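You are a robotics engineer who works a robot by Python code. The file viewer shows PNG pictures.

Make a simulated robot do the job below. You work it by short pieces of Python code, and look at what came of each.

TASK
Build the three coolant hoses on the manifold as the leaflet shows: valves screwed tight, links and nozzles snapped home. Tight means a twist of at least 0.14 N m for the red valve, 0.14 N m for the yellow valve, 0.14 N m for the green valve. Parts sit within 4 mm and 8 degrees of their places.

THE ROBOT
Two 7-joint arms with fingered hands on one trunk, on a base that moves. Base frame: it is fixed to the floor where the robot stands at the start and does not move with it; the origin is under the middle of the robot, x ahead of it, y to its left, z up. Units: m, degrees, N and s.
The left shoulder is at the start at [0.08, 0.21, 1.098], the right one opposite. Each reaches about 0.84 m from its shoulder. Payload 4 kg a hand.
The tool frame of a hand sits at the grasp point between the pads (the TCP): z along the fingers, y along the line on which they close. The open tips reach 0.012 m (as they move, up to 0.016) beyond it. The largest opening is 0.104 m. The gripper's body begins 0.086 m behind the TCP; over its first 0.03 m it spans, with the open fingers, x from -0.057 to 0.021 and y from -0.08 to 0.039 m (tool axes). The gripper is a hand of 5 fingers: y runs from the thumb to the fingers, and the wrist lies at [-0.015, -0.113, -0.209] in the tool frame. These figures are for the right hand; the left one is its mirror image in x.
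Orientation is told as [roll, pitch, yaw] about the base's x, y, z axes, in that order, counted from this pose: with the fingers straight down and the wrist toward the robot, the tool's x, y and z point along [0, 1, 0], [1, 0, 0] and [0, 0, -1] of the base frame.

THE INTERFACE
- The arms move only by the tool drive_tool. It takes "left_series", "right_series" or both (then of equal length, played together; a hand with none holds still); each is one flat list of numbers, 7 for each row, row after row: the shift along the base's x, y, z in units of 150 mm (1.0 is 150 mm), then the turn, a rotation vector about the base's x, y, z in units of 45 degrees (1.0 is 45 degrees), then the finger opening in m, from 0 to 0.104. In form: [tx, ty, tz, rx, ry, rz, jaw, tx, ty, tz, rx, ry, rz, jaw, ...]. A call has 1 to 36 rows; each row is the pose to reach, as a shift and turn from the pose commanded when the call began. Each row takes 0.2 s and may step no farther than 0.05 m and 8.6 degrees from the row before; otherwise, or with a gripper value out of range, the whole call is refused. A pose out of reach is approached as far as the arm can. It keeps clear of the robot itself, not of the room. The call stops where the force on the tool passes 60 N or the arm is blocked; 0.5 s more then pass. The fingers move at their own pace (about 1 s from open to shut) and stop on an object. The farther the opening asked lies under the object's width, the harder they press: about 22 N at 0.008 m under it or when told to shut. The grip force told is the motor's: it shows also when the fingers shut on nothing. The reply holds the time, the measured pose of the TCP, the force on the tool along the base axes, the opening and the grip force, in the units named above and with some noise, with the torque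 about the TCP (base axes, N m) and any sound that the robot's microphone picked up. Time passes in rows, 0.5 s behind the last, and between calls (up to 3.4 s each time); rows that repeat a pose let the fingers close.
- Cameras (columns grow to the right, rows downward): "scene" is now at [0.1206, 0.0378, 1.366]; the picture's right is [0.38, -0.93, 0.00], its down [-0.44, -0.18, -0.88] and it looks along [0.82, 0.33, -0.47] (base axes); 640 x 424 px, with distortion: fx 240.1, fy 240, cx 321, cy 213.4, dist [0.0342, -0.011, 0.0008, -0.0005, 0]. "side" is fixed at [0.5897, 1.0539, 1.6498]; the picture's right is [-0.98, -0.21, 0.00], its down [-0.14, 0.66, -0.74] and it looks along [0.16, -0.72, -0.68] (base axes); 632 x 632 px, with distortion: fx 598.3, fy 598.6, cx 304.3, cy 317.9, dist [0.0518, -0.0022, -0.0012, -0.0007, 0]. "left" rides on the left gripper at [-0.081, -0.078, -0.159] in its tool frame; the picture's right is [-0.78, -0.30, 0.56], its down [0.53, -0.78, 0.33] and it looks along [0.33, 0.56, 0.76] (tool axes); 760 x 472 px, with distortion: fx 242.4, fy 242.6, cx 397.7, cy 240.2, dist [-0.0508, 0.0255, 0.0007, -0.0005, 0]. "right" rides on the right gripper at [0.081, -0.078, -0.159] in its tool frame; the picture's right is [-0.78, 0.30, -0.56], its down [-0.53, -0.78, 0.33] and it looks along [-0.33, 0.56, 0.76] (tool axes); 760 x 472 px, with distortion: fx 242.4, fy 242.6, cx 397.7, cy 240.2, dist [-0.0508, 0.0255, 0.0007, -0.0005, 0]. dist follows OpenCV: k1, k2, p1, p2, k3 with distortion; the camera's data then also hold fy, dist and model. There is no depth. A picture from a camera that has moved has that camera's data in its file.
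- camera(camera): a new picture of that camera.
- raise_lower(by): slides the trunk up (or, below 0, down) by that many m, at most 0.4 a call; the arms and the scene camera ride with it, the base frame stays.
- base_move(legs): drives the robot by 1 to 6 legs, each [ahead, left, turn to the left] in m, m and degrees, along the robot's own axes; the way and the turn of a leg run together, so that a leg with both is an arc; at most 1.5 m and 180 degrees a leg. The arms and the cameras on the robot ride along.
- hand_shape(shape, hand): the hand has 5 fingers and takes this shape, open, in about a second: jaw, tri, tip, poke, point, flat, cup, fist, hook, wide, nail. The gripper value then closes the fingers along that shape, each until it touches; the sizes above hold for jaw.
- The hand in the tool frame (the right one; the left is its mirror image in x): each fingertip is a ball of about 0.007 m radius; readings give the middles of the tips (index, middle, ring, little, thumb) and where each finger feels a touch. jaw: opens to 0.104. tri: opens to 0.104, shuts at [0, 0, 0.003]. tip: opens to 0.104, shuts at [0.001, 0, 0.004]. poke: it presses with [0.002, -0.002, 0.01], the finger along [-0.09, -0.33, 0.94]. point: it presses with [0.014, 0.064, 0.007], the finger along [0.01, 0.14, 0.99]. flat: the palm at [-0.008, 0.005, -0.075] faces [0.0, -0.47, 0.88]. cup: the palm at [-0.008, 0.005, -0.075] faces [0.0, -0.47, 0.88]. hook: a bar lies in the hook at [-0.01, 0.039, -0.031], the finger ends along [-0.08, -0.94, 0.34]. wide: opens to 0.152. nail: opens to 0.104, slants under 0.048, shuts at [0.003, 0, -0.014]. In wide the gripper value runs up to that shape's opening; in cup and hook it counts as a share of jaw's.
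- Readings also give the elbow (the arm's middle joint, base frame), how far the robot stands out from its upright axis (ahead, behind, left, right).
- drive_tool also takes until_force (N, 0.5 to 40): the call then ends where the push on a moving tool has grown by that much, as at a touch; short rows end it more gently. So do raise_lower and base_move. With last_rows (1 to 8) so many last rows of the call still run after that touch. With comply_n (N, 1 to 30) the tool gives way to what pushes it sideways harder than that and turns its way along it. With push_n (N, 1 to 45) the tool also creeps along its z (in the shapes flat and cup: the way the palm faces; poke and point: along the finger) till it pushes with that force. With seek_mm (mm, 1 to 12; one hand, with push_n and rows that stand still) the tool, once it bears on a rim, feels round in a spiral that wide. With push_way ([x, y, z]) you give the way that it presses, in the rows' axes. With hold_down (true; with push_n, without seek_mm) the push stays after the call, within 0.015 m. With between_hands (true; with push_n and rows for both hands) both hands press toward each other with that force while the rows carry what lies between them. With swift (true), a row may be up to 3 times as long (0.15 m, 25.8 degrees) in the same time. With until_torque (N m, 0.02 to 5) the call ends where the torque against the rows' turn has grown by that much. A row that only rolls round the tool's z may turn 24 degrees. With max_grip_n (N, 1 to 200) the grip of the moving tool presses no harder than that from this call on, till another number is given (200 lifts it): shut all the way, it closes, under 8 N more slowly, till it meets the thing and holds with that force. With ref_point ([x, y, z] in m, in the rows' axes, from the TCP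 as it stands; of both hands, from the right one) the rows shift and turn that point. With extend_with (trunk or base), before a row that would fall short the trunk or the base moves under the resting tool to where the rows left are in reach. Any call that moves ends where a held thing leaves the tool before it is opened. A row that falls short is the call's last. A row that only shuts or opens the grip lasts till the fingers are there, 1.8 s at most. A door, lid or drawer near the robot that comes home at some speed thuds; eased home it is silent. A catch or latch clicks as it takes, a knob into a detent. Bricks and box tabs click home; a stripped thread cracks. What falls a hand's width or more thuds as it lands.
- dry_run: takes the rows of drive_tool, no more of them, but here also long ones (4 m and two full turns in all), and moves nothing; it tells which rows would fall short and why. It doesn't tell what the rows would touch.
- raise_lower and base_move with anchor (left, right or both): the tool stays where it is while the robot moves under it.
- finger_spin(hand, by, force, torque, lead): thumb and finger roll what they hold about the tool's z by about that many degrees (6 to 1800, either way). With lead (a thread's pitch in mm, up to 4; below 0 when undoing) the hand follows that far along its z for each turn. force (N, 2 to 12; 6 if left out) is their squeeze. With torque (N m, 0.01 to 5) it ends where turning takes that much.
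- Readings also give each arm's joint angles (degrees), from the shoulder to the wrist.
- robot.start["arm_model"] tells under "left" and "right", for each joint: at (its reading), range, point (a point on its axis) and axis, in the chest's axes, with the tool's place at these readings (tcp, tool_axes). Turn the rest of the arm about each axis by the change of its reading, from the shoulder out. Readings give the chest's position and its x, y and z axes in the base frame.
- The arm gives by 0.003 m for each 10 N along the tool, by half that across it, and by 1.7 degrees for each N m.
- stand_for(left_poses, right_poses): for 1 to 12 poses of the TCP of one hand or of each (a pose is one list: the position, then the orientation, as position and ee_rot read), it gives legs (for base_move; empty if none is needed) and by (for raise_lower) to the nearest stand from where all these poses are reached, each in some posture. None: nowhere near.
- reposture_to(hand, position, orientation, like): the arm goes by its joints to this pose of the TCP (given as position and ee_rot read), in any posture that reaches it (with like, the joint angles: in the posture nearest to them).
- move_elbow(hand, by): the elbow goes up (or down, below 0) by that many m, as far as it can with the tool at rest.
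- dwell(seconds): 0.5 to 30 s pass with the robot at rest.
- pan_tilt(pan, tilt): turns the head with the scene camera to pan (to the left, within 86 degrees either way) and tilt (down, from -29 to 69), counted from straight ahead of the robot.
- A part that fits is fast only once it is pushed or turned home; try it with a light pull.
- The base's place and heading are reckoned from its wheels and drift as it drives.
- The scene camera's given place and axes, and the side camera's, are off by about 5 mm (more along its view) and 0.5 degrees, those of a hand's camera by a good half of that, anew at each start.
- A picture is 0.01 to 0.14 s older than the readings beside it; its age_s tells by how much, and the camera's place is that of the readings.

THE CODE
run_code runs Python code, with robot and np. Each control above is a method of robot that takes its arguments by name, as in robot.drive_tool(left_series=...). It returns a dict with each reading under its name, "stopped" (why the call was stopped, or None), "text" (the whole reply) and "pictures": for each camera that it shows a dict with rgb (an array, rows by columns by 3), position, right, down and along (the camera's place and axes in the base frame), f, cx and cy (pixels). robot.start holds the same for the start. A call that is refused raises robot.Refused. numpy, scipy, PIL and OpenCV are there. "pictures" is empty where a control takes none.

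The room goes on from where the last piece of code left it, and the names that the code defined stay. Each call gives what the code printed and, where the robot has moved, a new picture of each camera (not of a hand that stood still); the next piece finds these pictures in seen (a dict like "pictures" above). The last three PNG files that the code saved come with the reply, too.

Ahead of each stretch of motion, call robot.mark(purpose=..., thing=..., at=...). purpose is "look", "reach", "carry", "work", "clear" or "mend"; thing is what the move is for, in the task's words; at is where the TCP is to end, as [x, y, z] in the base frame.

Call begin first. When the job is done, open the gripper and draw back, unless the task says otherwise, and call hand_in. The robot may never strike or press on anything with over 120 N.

Request:
begin()

```text
The code runs in /workdir/runs/start0.
time: 0.0
left_position: [0.3979, 0.3255, 1.15]
left_ee_rot: [-0.1, 0.2, 0.0]
left_force: [0.2, -0.1, 0.2]
left_moment: [0.01, 0.02, 0.04]
left_grip_width: 0.1038
left_grasp_force: 0.1
left_shape: jaw
left_fingertips: [[-0.0052, 0.0576, 0.0031], [0.0111, 0.0587, 0.0042], [0.028, 0.0603, -0.0003], [0.0433, 0.0575, -0.0194], [-0.0004, -0.0585, 0.0025]]
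left_joint angles: [68.6, 97.8, -31.0, 100.2, 87.9, -115.3, 30.2]
left_elbow: [0.1811, 0.4921, 1.1209]
right_position: [0.5232, -0.0404, 1.1951]
right_ee_rot: [-0.1, 0.0, 0.0]
right_force: [0.3, 0.8, -0.8]
right_moment: [-0.01, -0.02, 0.01]
right_grip_width: 0.1038
right_grasp_force: 0.1
right_shape: jaw
right_fingertips: [[0.0066, 0.0569, 0.0028], [-0.011, 0.0593, 0.0038], [-0.0284, 0.0587, 0.0001], [-0.0425, 0.0573, -0.0188], [-0.0009, -0.0589, 0.0019]]
right_joint angles: [-45.2, 101.3, 27.8, 68.2, -60.0, -115.4, -10.2]
right_elbow: [0.2829, 0.0081, 1.1414]
trunk travel left (down, up): [-0.473, 0.367]
robot x, y, heading: [-0.0009, 0.001, 0.1]
stands out: [0.6, 0.27, 0.565, 0.3]
chest position: [0.0034, 0.0012, 1.0981]
chest axes: [[1.0, 0.0, -0.0024], [0.0, 1.0, -0.0016], [0.0024, 0.0016, 1.0]]
head pan, tilt: [22.2, 28.1]
at 0 s; pictures: scene, right, left, side
```

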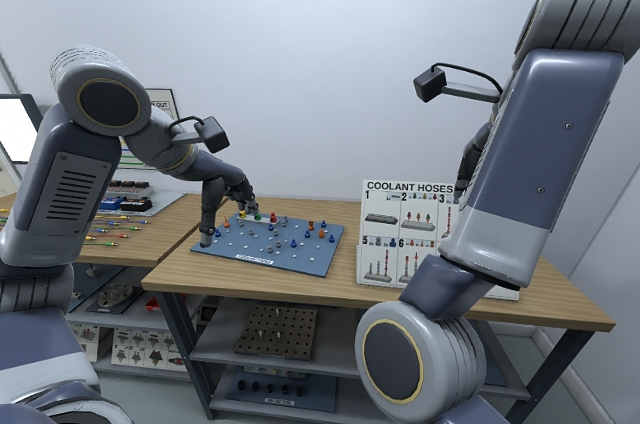

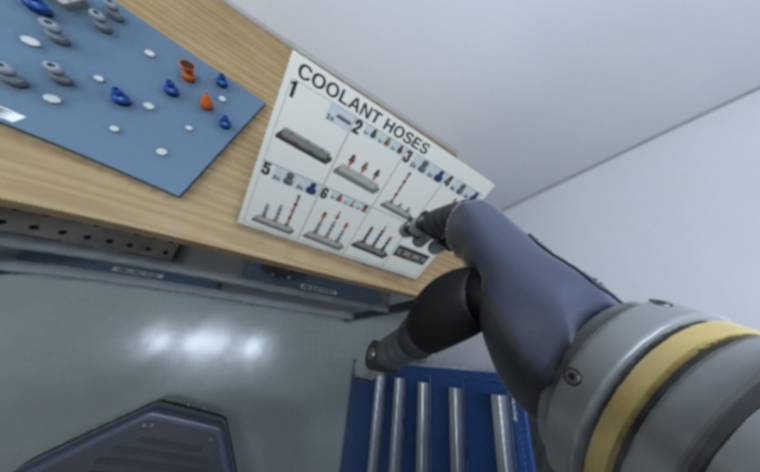

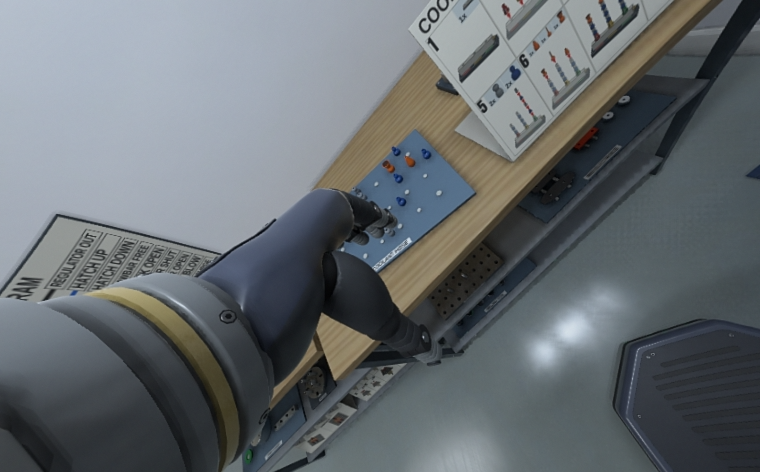

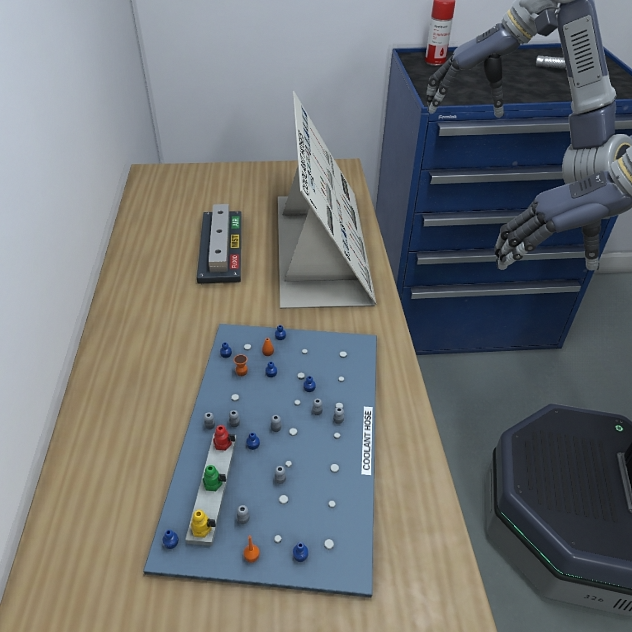

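```python
from PIL import Image
import cv2, os
print(os.getcwd())
S=robot.start
print(S.keys())
P=S['pictures']
for k,v in P.items():
    print(k,{a:b for a,b in v.items() if a!='rgb'})
def crop(p,box,scale,name):
    im=Image.fromarray(p['rgb'] if isinstance(p,dict) else p).crop(box)
    im=im.resize((int(im.width*scale),int(im.height*scale)),Image.LANCZOS); im.save(name)
crop(P['right'],(230,40,500,300),4,'a.png')
crop(P['side'],(130,310,400,610),4,'b.png')
crop(P['scene'],(180,160,540,310),4,'c.png')
print(S['arm_model'])
```

```text
/workdir/runs/start0
dict_keys(['stopped', 'text', 'time', 'left_position', 'left_ee_rot', 'left_force', 'left_moment', 'left_grip_width', 'left_grasp_force', 'left_shape', 'left_fingertips', 'left_joint angles', 'left_elbow', 'right_position', 'right_ee_rot', 'right_force', 'right_moment', 'right_grip_width', 'right_grasp_force', 'right_shape', 'right_fingertips', 'right_joint angles', 'right_elbow', 'trunk travel left (down, up)', 'robot x, y, heading', 'stands out', 'chest position', 'chest axes', 'head pan, tilt', 'pictures', 'arm_model'])
scene {'position': array([0.1206, 0.0378, 1.366 ]), 'right': array([ 3.774e-01, -9.261e-01,  6.000e-04]), 'down': array([-0.4381, -0.1791, -0.8809]), 'along': array([ 0.8159,  0.3322, -0.4733]), 'f': 240.1, 'cx': 321.0, 'cy': 213.4, 'fy': 240.0, 'dist': array([ 0.0342, -0.011 ,  0.0008, -0.0005,  0.    ]), 'model': 'radial', 'age_s': 0.044}
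right {'position': array([0.4455, 0.0419, 1.3556]), 'right': array([ 0.2964, -0.7752,  0.5579]), 'down': array([-0.7759, -0.536 , -0.3328]), 'along': array([ 0.5569, -0.3341, -0.7603]), 'f': 242.4, 'cx': 397.7, 'cy': 240.2, 'fy': 242.6, 'dist': array([-0.0508,  0.0255,  0.0007, -0.0005,  0.    ]), 'model': 'radial', 'age_s': 0.041}
left {'position': array([0.3185, 0.2451, 1.309 ]), 'right': array([-0.2971, -0.7772, -0.5546]), 'down': array([-0.7774,  0.5342, -0.3323]), 'along': array([ 0.5545,  0.3324, -0.7629]), 'f': 242.4, 'cx': 397.7, 'cy': 240.2, 'fy': 242.6, 'dist': array([-0.0508,  0.0255,  0.0007, -0.0005,  0.    ]), 'model': 'radial', 'age_s': 0.031}
side {'position': array([0.5897, 1.0539, 1.6498]), 'right': array([-0.9773, -0.2118,  0.    ]), 'down': array([-0.1431,  0.6601, -0.7375]), 'along': array([ 0.1562, -0.7207, -0.6754]), 'f': 598.3, 'cx': 304.3, 'cy': 317.9, 'fy': 598.6, 'dist': array([ 0.0518, -0.0022, -0.0012, -0.0007,  0.    ]), 'model': 'radial', 'age_s': 0.08}
{'left': {'at': [68.62, 97.83, -30.97, 100.23, 87.87, -115.32, 30.24], 'range': [[-107.0, 107.0], [-66.0, 124.0], [-147.0, 147.0], [2.0, 147.0], [-164.0, 164.0], [-115.0, 115.0], [-172.0, 172.0]], 'point': [[0.0772, 0.2081, 0.0706], [0.0774, 0.2082, 0.0006], [0.1098, 0.2912, 0.0131], [0.1769, 0.4909, 0.0252], [0.2032, 0.4299, 0.0974], [0.2773, 0.3367, 0.263], [0.3196, 0.3368, 0.2073]], 'axis': [[-0.0024, -0.0016, 1.0], [0.9312, -0.3645, 0.0016], [-0.3608, -0.9223, -0.1386], [0.8252, -0.2465, -0.5082], [-0.3635, 0.4568, -0.8119], [-0.4013, -0.8633, -0.3061], [-0.6045, -0.0015, 0.7966]], 'slides': [False, False, False, False, False, False, False], 'tcp': [0.3915, 0.3221, 0.0542], 'tool_axes': [[0.0001, 1.0, 0.0019], [1.0, -0.0001, 0.0033], [0.0033, 0.0019, -1.0]]}, 'right': {'at': [-45.23, 101.3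, 27.78, 68.15, -60.0, -115.39, -10.21], 'range': [[-107.0, 107.0], [-66.0, 124.0], [-147.0, 147.0], [2.0, 147.0], [-164.0, 164.0], [-115.0, 115.0], [-172.0, 172.0]], 'point': [[0.0772, -0.2119, 0.0699], [0.0774, -0.2118, -0.0001], [0.1395, -0.1492, 0.0178], [0.2803, 0.006, 0.0422], [0.3121, -0.0257, 0.1294], [0.4036, -0.0586, 0.3087], [0.4459, -0.0586, 0.2529]], 'axis': [[0.0024, 0.0016, -1.0], [0.71, -0.7042, 0.0006], [0.6901, 0.6959, 0.1987], [0.6936, -0.5574, -0.4563], [0.4487, -0.1613, 0.879], [-0.1413, -0.984, -0.1084], [0.6048, 0.0009, -0.7964]], 'slides': [False, False, False, False, False, False, False], 'tcp': [0.5179, -0.0434, 0.0999], 'tool_axes': [[0.0002, 1.0, 0.0012], [1.0, -0.0002, 0.0038], [0.0038, 0.0012, -1.0]]}}
at 0 s; pictures: a.png, b.png, c.png
```

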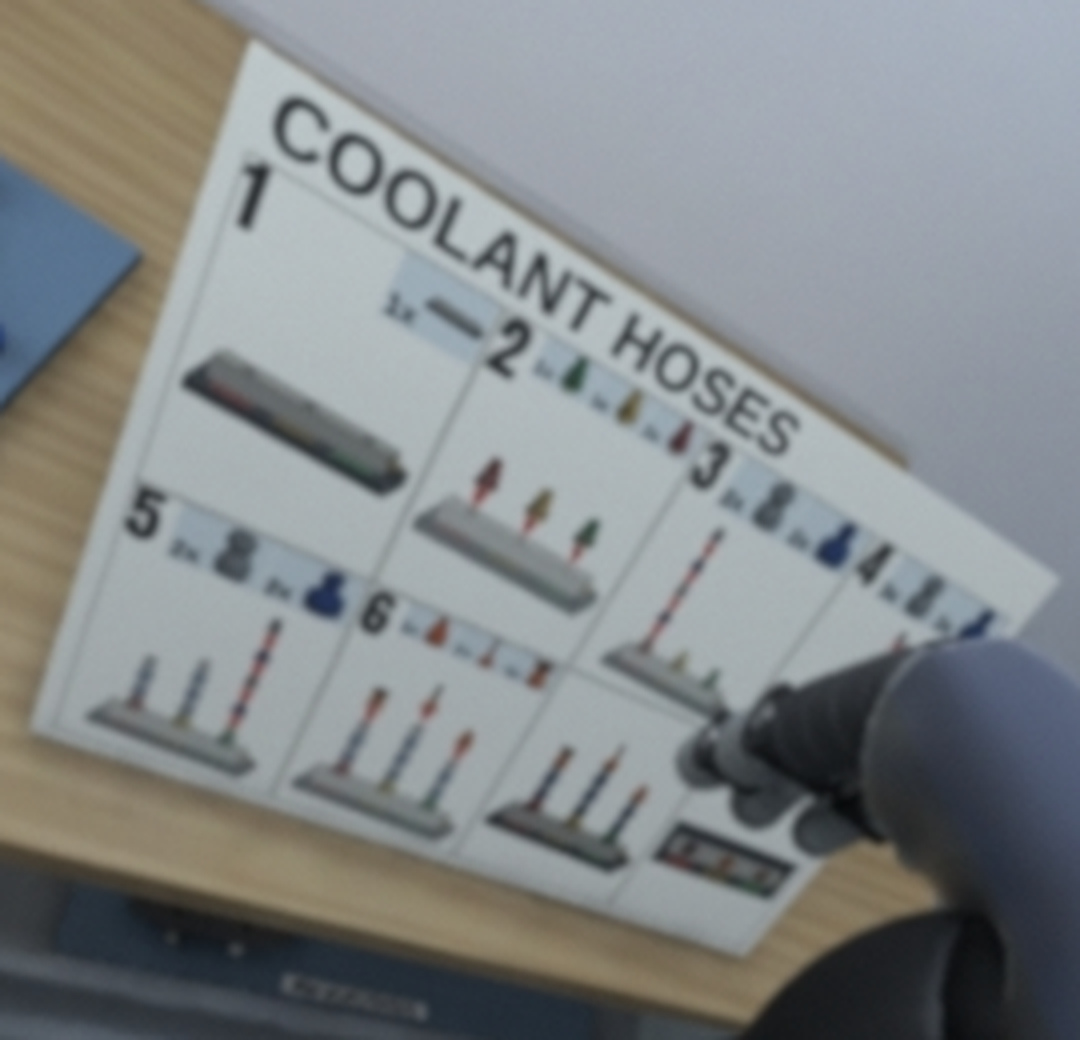

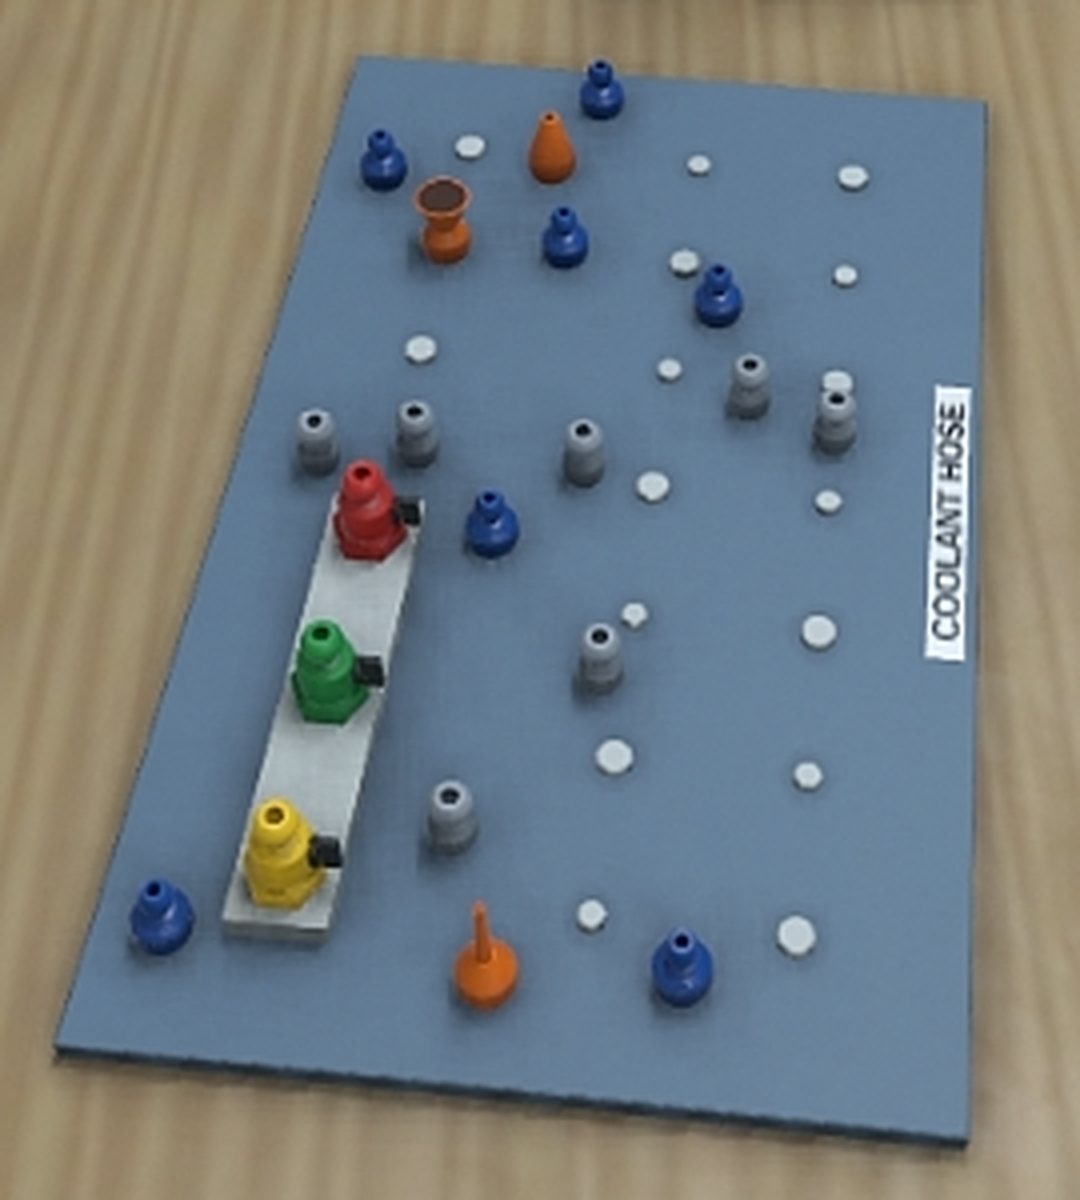

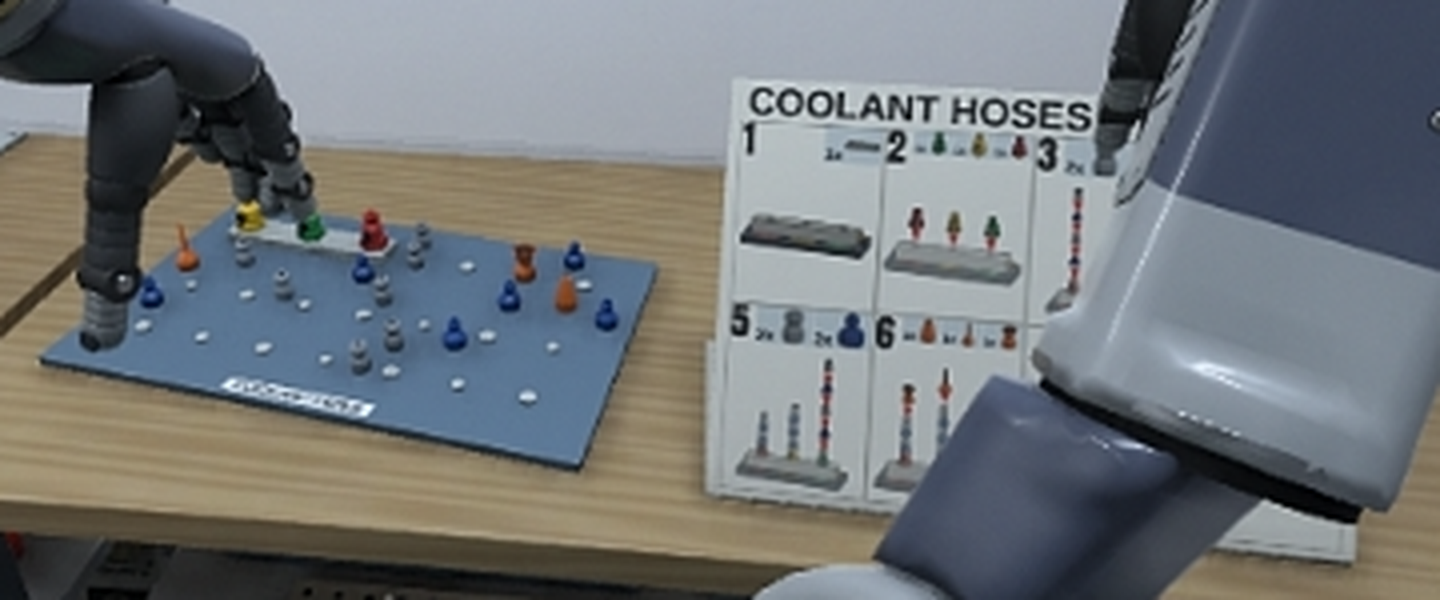

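```python
def Kmat(p): return np.array([[p['f'],0,p['cx']],[0,p.get('fy',p['f']),p['cy']],[0,0,1.]])
def Rm(p): 
    R=np.array([p['right'],p['down'],p['along']],float)
    u,_,vt=np.linalg.svd(R); return u@vt
def ray(p,uv):
    n=cv2.undistortPointsIter(np.array([[uv]],float),Kmat(p),np.array(p['dist'],float),None,None,(3,100,1e-9))[0,0]
    d=Rm(p).T@np.array([n[0],n[1],1.]); return np.array(p['position'],float),d/np.linalg.norm(d)
def proj(p,X):
    X=np.atleast_2d(np.array(X,float)); c=(X-np.array(p['position']))@Rm(p).T
    uv,_=cv2.projectPoints(c,np.zeros(3),np.zeros(3),Kmat(p),np.array(p['dist'],float)); return uv[:,0].squeeze()
def atz(p,uv,z):
    o,d=ray(p,uv); return o+d*(z-o[2])/d[2]
def tri(*obs):
    A=np.zeros((3,3));b=np.zeros(3);rs=[]
    for p,uv in obs:
        o,d=ray(p,uv);M=np.eye(3)-np.outer(d,d);A+=M;b+=M@o;rs.append((o,M))
    X=np.linalg.solve(A,b); return X,[round(float(np.linalg.norm(M@(X-o))),4) for o,M in rs]
np.set_printoptions(precision=4,suppress=True,linewidth=160)
sc,sd,rc,lc=P['scene'],P['side'],P['right'],P['left']
print('tray near-right',tri((sc,(180+578/4,160+465/4)),(sd,(130+986/4,310+101/4)),(rc,(181,195)),(lc,(476,194))))
print('tray far-right',tri((sc,(180+657/4,160+265/4)),(sd,(130+359/4,310+57/4)),(rc,(265,103)),(lc,(416,130))))
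print('tray near-left',tri((sc,(180+40/4,160+360/4)),(sd,(130+968/4,310+1138/4))))
print('leaf top-left',tri((sc,(180+732/4,160+79/4)),(rc,(230+252/4,40+40/4)),(lc,(409,29))))
print('leaf bot-left',tri((sc,(180+715/4,160+495/4)),(rc,(230+32/4,40+730/4)),(lc,(513,160)),(sd,(375,303))))
print('leaf top-right',tri((sd,(294,93)),(rc,(230+1058/4,40+580/4))))
print('leaf bot-right',tri((sc,(180+1354/4,160+562/4)),(rc,(230+745/4,40+955/4))))
crop(sd,(170,180,290,300),8,'a.png')
crop(sd,(260,80,400,320),4,'b.png')
crop(lc,(390,0,690,180),4,'c.png')
```

```text
tray near-right (array([0.6256, 0.2341, 0.8637]), [0.002, 0.0027, 0.0042, 0.0007])
tray far-right (array([0.9232, 0.2668, 0.8625]), [0.0034, 0.0034, 0.0079, 0.0034])
tray near-left (array([0.5754, 0.709 , 0.8606]), [0.0005, 0.0005])
leaf top-left (array([0.7729, 0.1765, 1.1257]), [0.0039, 0.0025, 0.0022])
leaf bot-left (array([0.6396, 0.1373, 0.8602]), [0.006, 0.0096, 0.0056, 0.0034])
leaf top-right (array([ 0.8916, -0.2312,  1.1157]), [0.0006, 0.0006])
leaf bot-right (array([ 0.7386, -0.2674,  0.8616]), [0.0019, 0.0019])
at 0 s; pictures: a.png, b.png, c.png
```

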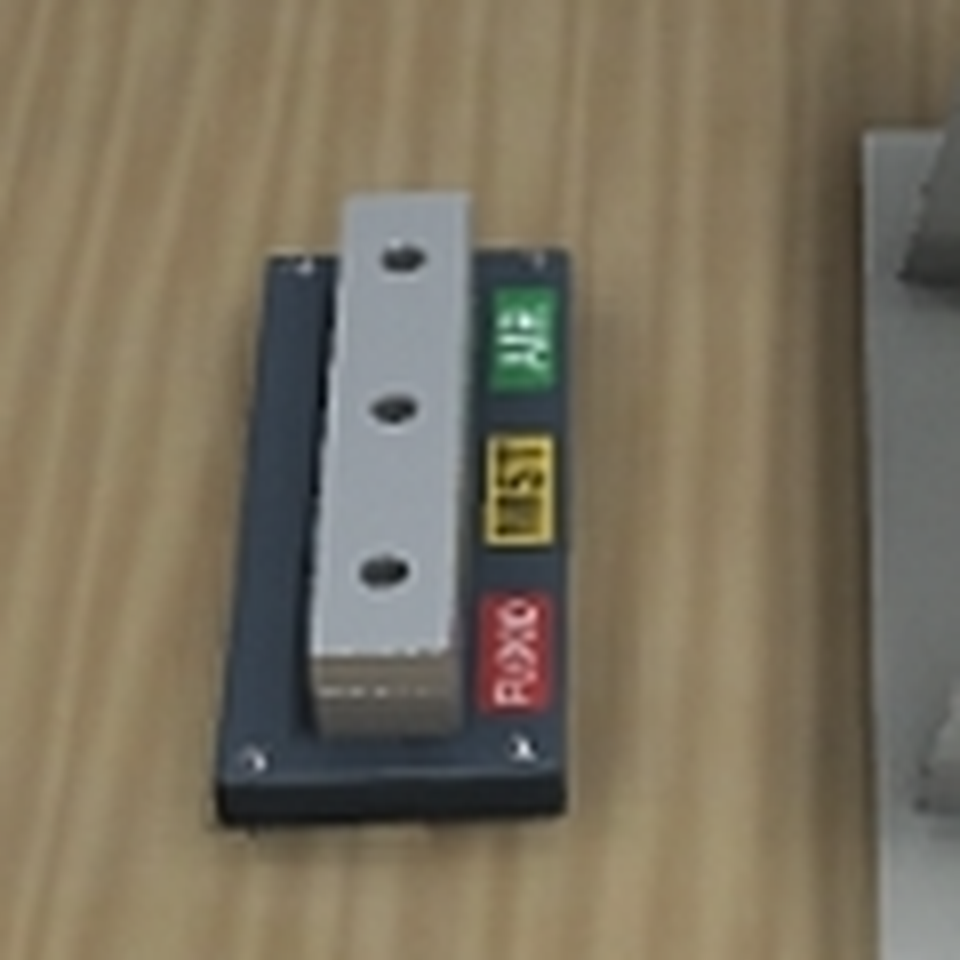

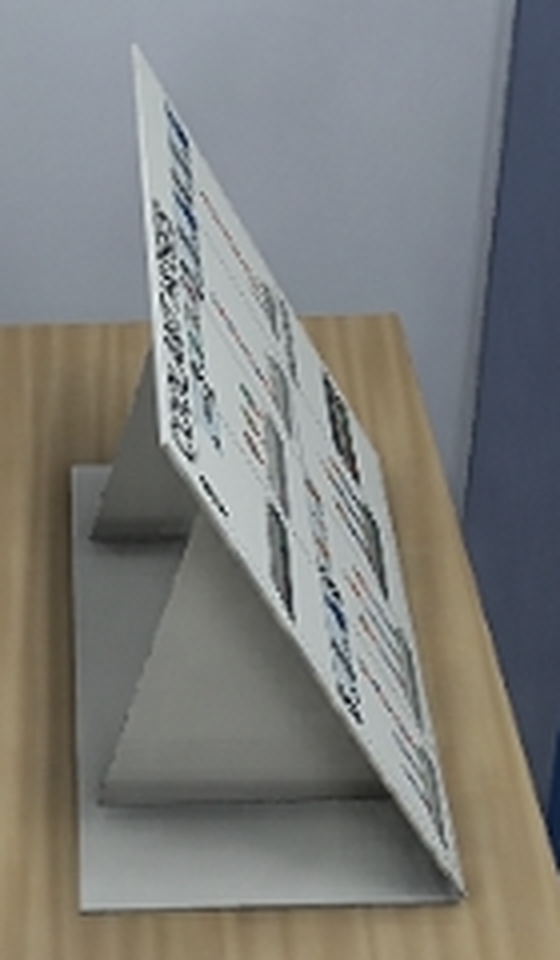

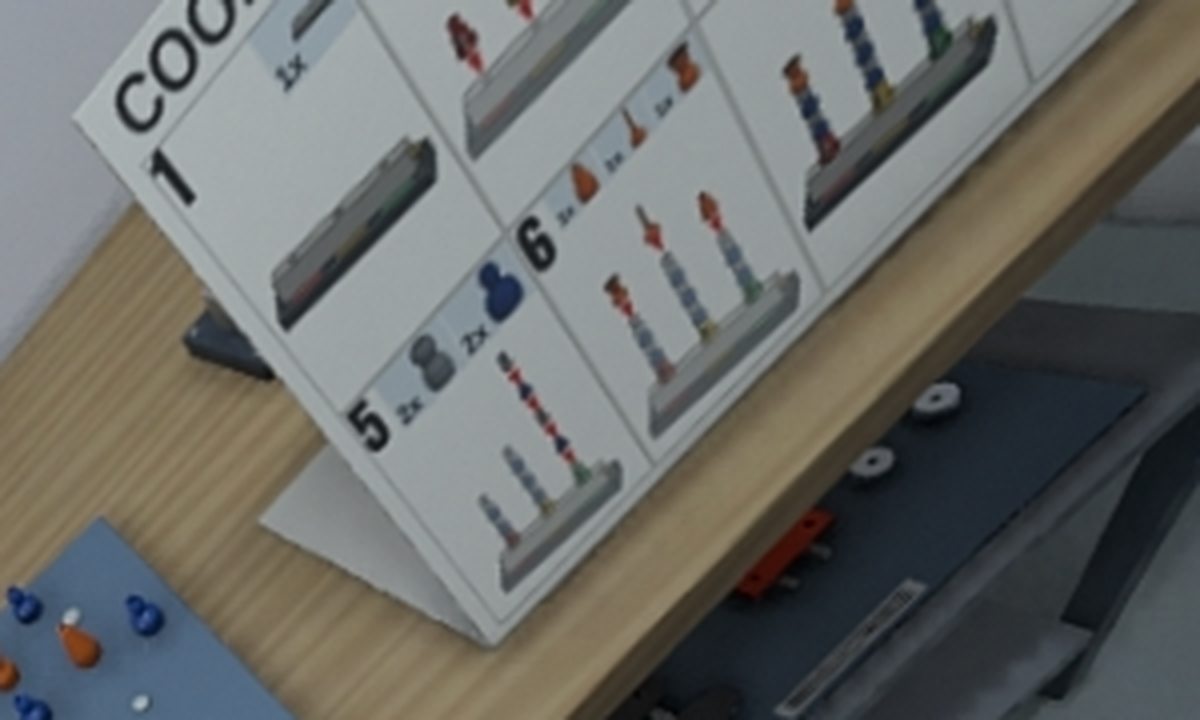

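```python
zt=0.858
for n,uv in dict(edge_far=(360,159),edge_near=(495,631),back_far=(132,164),back_near=(0,603),plate_nl=(170+220/8,180+825/8),plate_nr=(170+565/8,180+812/8),stand_bl=(280,307),stand_br=(278,197),stand_fl=(375,304)).items():
    print(n,atz(sd,uv,zt))
for z in (0.88,0.89,0.90,0.91):
    print(z,[atz(sd,(170+a/8,180+b/8),z) for a,b in [(385,571),(394,409),(402,258)]])
for n,uv in dict(a=(142,283),b=(614,323),c=(537,256),d=(187,194),e=(360,199)).items(): print(n,atz(sc,uv,zt))
parts=dict(b1=(225.6,352),b2=(280.4,334.5),b3=(271,371),b4=(309.5,386),b5=(253,443),b6=(170,541),b7=(300.5,553),
 g1=(209.4,423),g2=(234.5,421),g3=(276,426),g4=(317,409),g5=(339,418),g6=(280,478),g7=(243,517),cone=(268,349),flare=(241.5,370),needle=(251.5,554),red=(222.5,443),green=(212.5,483),yellow=(200.5,529))
for n,uv in parts.items(): print(n,atz(sd,uv,0.87))
r=robot.camera(camera='side'); print(r['text'])
```

```text
edge_far [ 0.76   -0.4531  0.858 ]
edge_near [0.4216 0.7182 0.858 ]
back_far [ 1.3556 -0.2915  0.858 ]
back_near [1.0365 0.8147 0.858 ]
plate_nl [1.0134 0.1513 0.858 ]
plate_nr [0.9272 0.1269 0.858 ]
stand_bl [0.8271 0.1878 0.858 ]
stand_br [ 0.9321 -0.215   0.858 ]
stand_fl [0.6427 0.1385 0.858 ]
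0.88 [array([0.9949, 0.0639, 0.88  ]), array([ 1.0165, -0.0099,  0.88  ]), array([ 1.0385, -0.0847,  0.88  ])]
0.89 [array([0.9897, 0.0768, 0.89  ]), array([1.011 , 0.0039, 0.89  ]), array([ 1.0327, -0.0699,  0.89  ])]
0.9 [array([0.9844, 0.0896, 0.9   ]), array([1.0055, 0.0177, 0.9   ]), array([ 1.0269, -0.0551,  0.9   ])]
0.91 [array([0.9791, 0.1025, 0.91  ]), array([0.9999, 0.0315, 0.91  ]), array([ 1.021 , -0.0403,  0.91  ])]
a [0.4117 0.7106 0.858 ]
b [ 0.7504 -0.4619  0.858 ]
c [ 0.992  -0.3814  0.858 ]
d [0.9308 1.1198 0.858 ]
e [1.2124 0.2706 0.858 ]
b1 [0.8902 0.3416 0.87  ]
b2 [0.804  0.2762 0.87  ]
b3 [0.798  0.3693 0.87  ]
b4 [0.7247 0.3889 0.87  ]
b5 [0.7871 0.5226 0.87  ]
b6 [0.8534 0.7005 0.87  ]
b7 [0.6759 0.68   0.87  ]
g1 [0.8666 0.4999 0.87  ]
g2 [0.8282 0.4876 0.87  ]
g3 [0.76   0.4832 0.87  ]
g4 [0.7023 0.4352 0.87  ]
g5 [0.6636 0.4459 0.87  ]
g6 [0.7306 0.5745 0.87  ]
g7 [0.7664 0.6462 0.87  ]
cone [0.817  0.3179 0.87  ]
flare [0.8493 0.3779 0.87  ]
needle [0.7398 0.6951 0.87  ]
red [0.8338 0.5326 0.87  ]
green [0.826  0.6035 0.87  ]
yellow [0.8188 0.6756 0.87  ]
taken
at 0 s; pictures: none, as the robot has not moved
```

```python
def avg(cam,n=8):
    acc=None
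    for i in range(n):
        p=robot.camera(camera=cam)['pictures'][cam]
        acc=p['rgb'].astype(float) if acc is None else acc+p['rgb']
    p=dict(p); p['f32']=acc/n; p['rgb']=np.clip(acc/n+.5,0,255).astype(np.uint8); return p
A0={c:avg(c,10) for c in ['scene','side','left','right']}
r=robot.camera(camera='side'); print(r.keys(), r.get('time'))
def rect(p,corners,W=1400,H=960):
    c=np.array(corners)
    s,t=np.meshgrid(np.linspace(-.02,1.02,W),np.linspace(-.02,1.02,H))
    X=(c[0]*((1-s)*(1-t))[...,None]+c[1]*(s*(1-t))[...,None]+c[2]*(s*t)[...,None]+c[3]*((1-s)*t)[...,None]).reshape(-1,3)
    cc=(X-p['position'])@Rm(p).T; x=cc[:,0]/cc[:,2];y=cc[:,1]/cc[:,2];k1,k2,p1,p2,k3=p['dist'];r2=x*x+y*y
    f=1+k1*r2+k2*r2*r2; xd=x*f+2*p1*x*y+p2*(r2+2*x*x); yd=y*f+p1*(r2+2*y*y)+2*p2*x*y
    return cv2.remap(p['rgb'],(xd*p['f']+p['cx']).reshape(H,W).astype('f4'),(yd*p['fy']+p['cy']).reshape(H,W).astype('f4'),cv2.INTER_CUBIC)
LC=[(0.7729,0.1765,1.1257),(0.8916,-0.2312,1.1157),(0.7486,-0.2674,0.8616),(0.6396,0.1373,0.8602)]
Image.fromarray(rect(A0['right'],LC)).save('a.png')
Image.fromarray(np.clip(rect(A0['left'],LC)*1.5,0,255).astype('u1')).save('b.png')
crop(A0['side'],(150,400,310,580),7,'c.png')
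```

```text
dict_keys(['stopped', 'text', 'taken', 'pictures']) None
at 0 s; pictures: a.png, b.png, c.png
```

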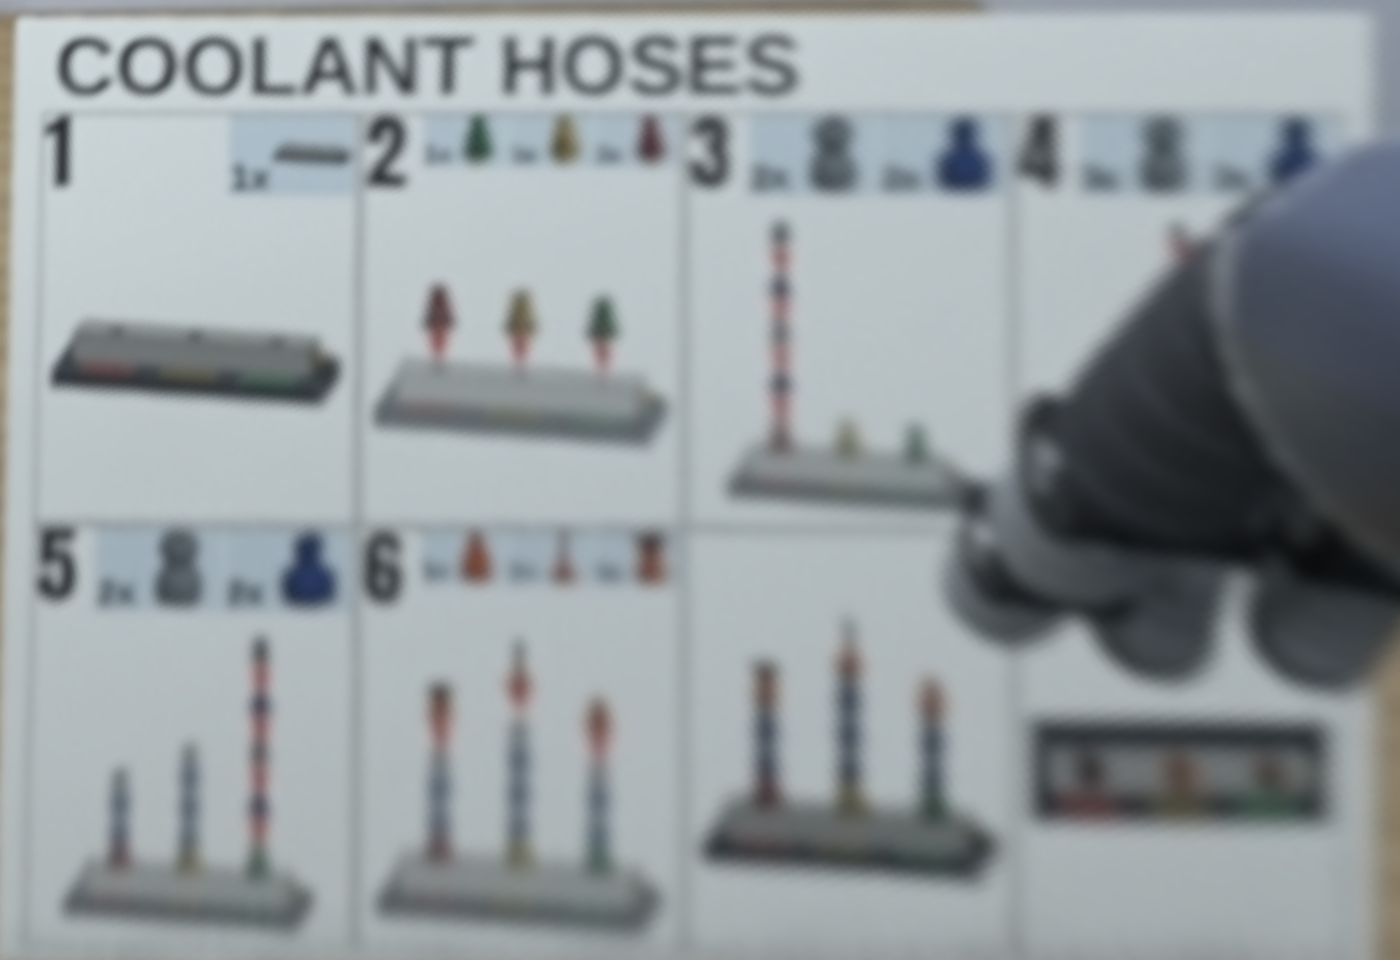

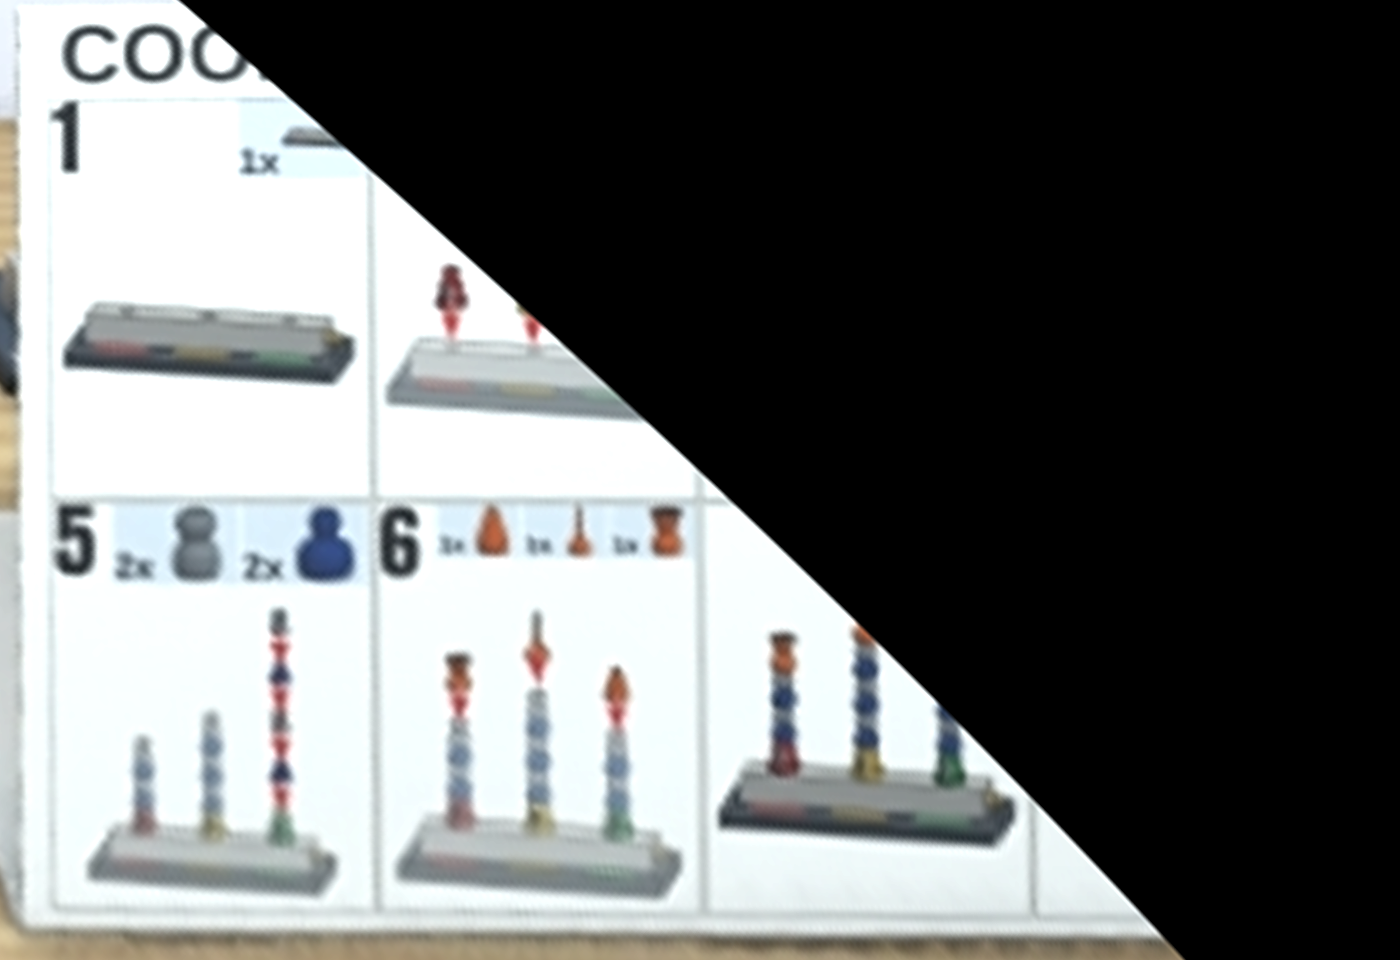

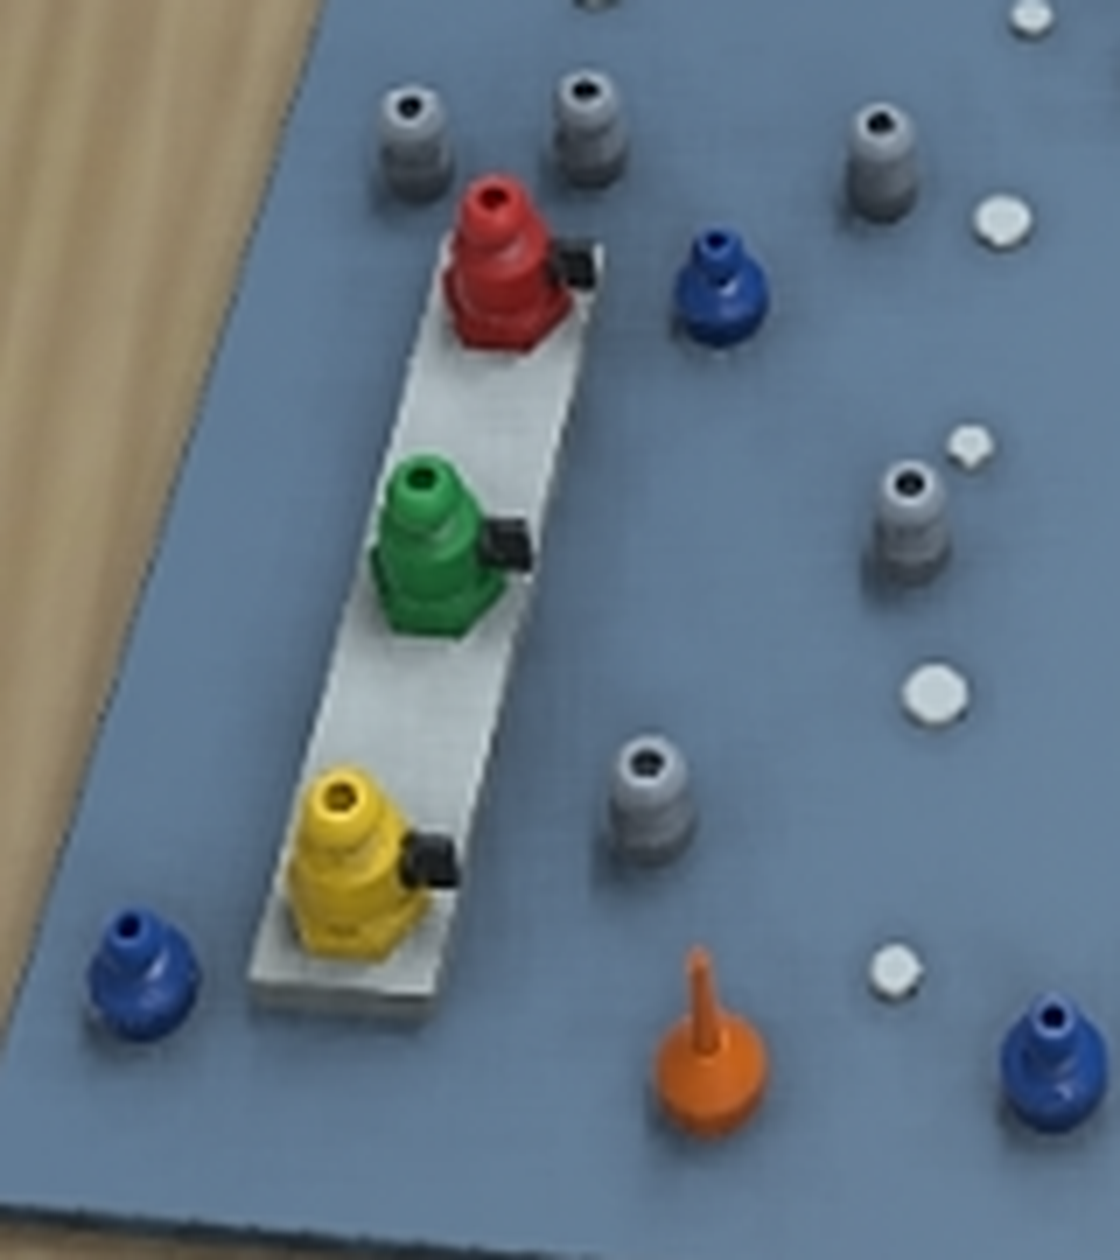

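```python
def grid(p,box,scale,name,step=10,gain=1.0):
    from PIL import ImageDraw
    a=np.clip(p['rgb'].astype(float)*gain,0,255).astype('u1')
    im=Image.fromarray(a).crop(box); im=im.resize((int(im.width*scale),int(im.height*scale)),Image.BICUBIC)
    d=ImageDraw.Draw(im)
    for x in range((box[0]//step+1)*step,box[2],step):
        X=(x-box[0]+.5)*scale; d.line([(X,0),(X,8)],fill=(255,255,0)); d.text((X+2,8),str(x),fill=(255,255,0))
    for y in range((box[1]//step+1)*step,box[3],step):
        Y=(y-box[1]+.5)*scale; d.line([(0,Y),(8,Y)],fill=(255,255,0)); d.text((10,Y-5),str(y),fill=(255,255,0))
    if name: im.save(name)
    return im
def overlay(p,polys,name,scale=2,gain=1.3):
    im=cv2.resize(np.clip(p['rgb']*gain,0,255).astype('u1'),None,fx=scale,fy=scale,interpolation=cv2.INTER_CUBIC)
    for poly,col in polys:
        uv=(proj(p,poly)+.5)*scale
        cv2.polylines(im,[np.round(uv).astype(np.int32)],False,col,1)
    Image.fromarray(im).save(name)
t=np.linspace(0,2*np.pi,60)
circ=lambda r,z,c=(0,0):np.c_[c[0]+r*np.cos(t),c[1]+r*np.sin(t),z+0*t]
overlay(A0['side'],[(circ(.3,0),(255,0,0)),(circ(.3,.2),(0,255,0)),(circ(.3,.3),(255,255,0))],'a.png')
grid(A0['left'],(560,280,760,472),5,'b.png',20,1.6)
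grid(A0['scene'],(0,200,640,424),2.2,'c.png',20,1.3)
print(tri((A0['left'],(622,345)),(A0['side'],(490,510))), tri((A0['left'],(700,321)),(A0['side'],(551,406)),(A0['right'],(228,420))))
print(tri((A0['left'],(622,345)),(A0['side'],(497,447)),(A0['right'],(163,401))))
```

```text
(array([0.2682, 0.1056, 0.1472]), [0.008, 0.008]) (array([ 0.2493, -0.0409,  0.4456]), [0.0357, 0.0644, 0.0537])
(array([0.2909, 0.1063, 0.4123]), [0.037, 0.0241, 0.0226])
at 0 s; pictures: a.png, b.png, c.png
```

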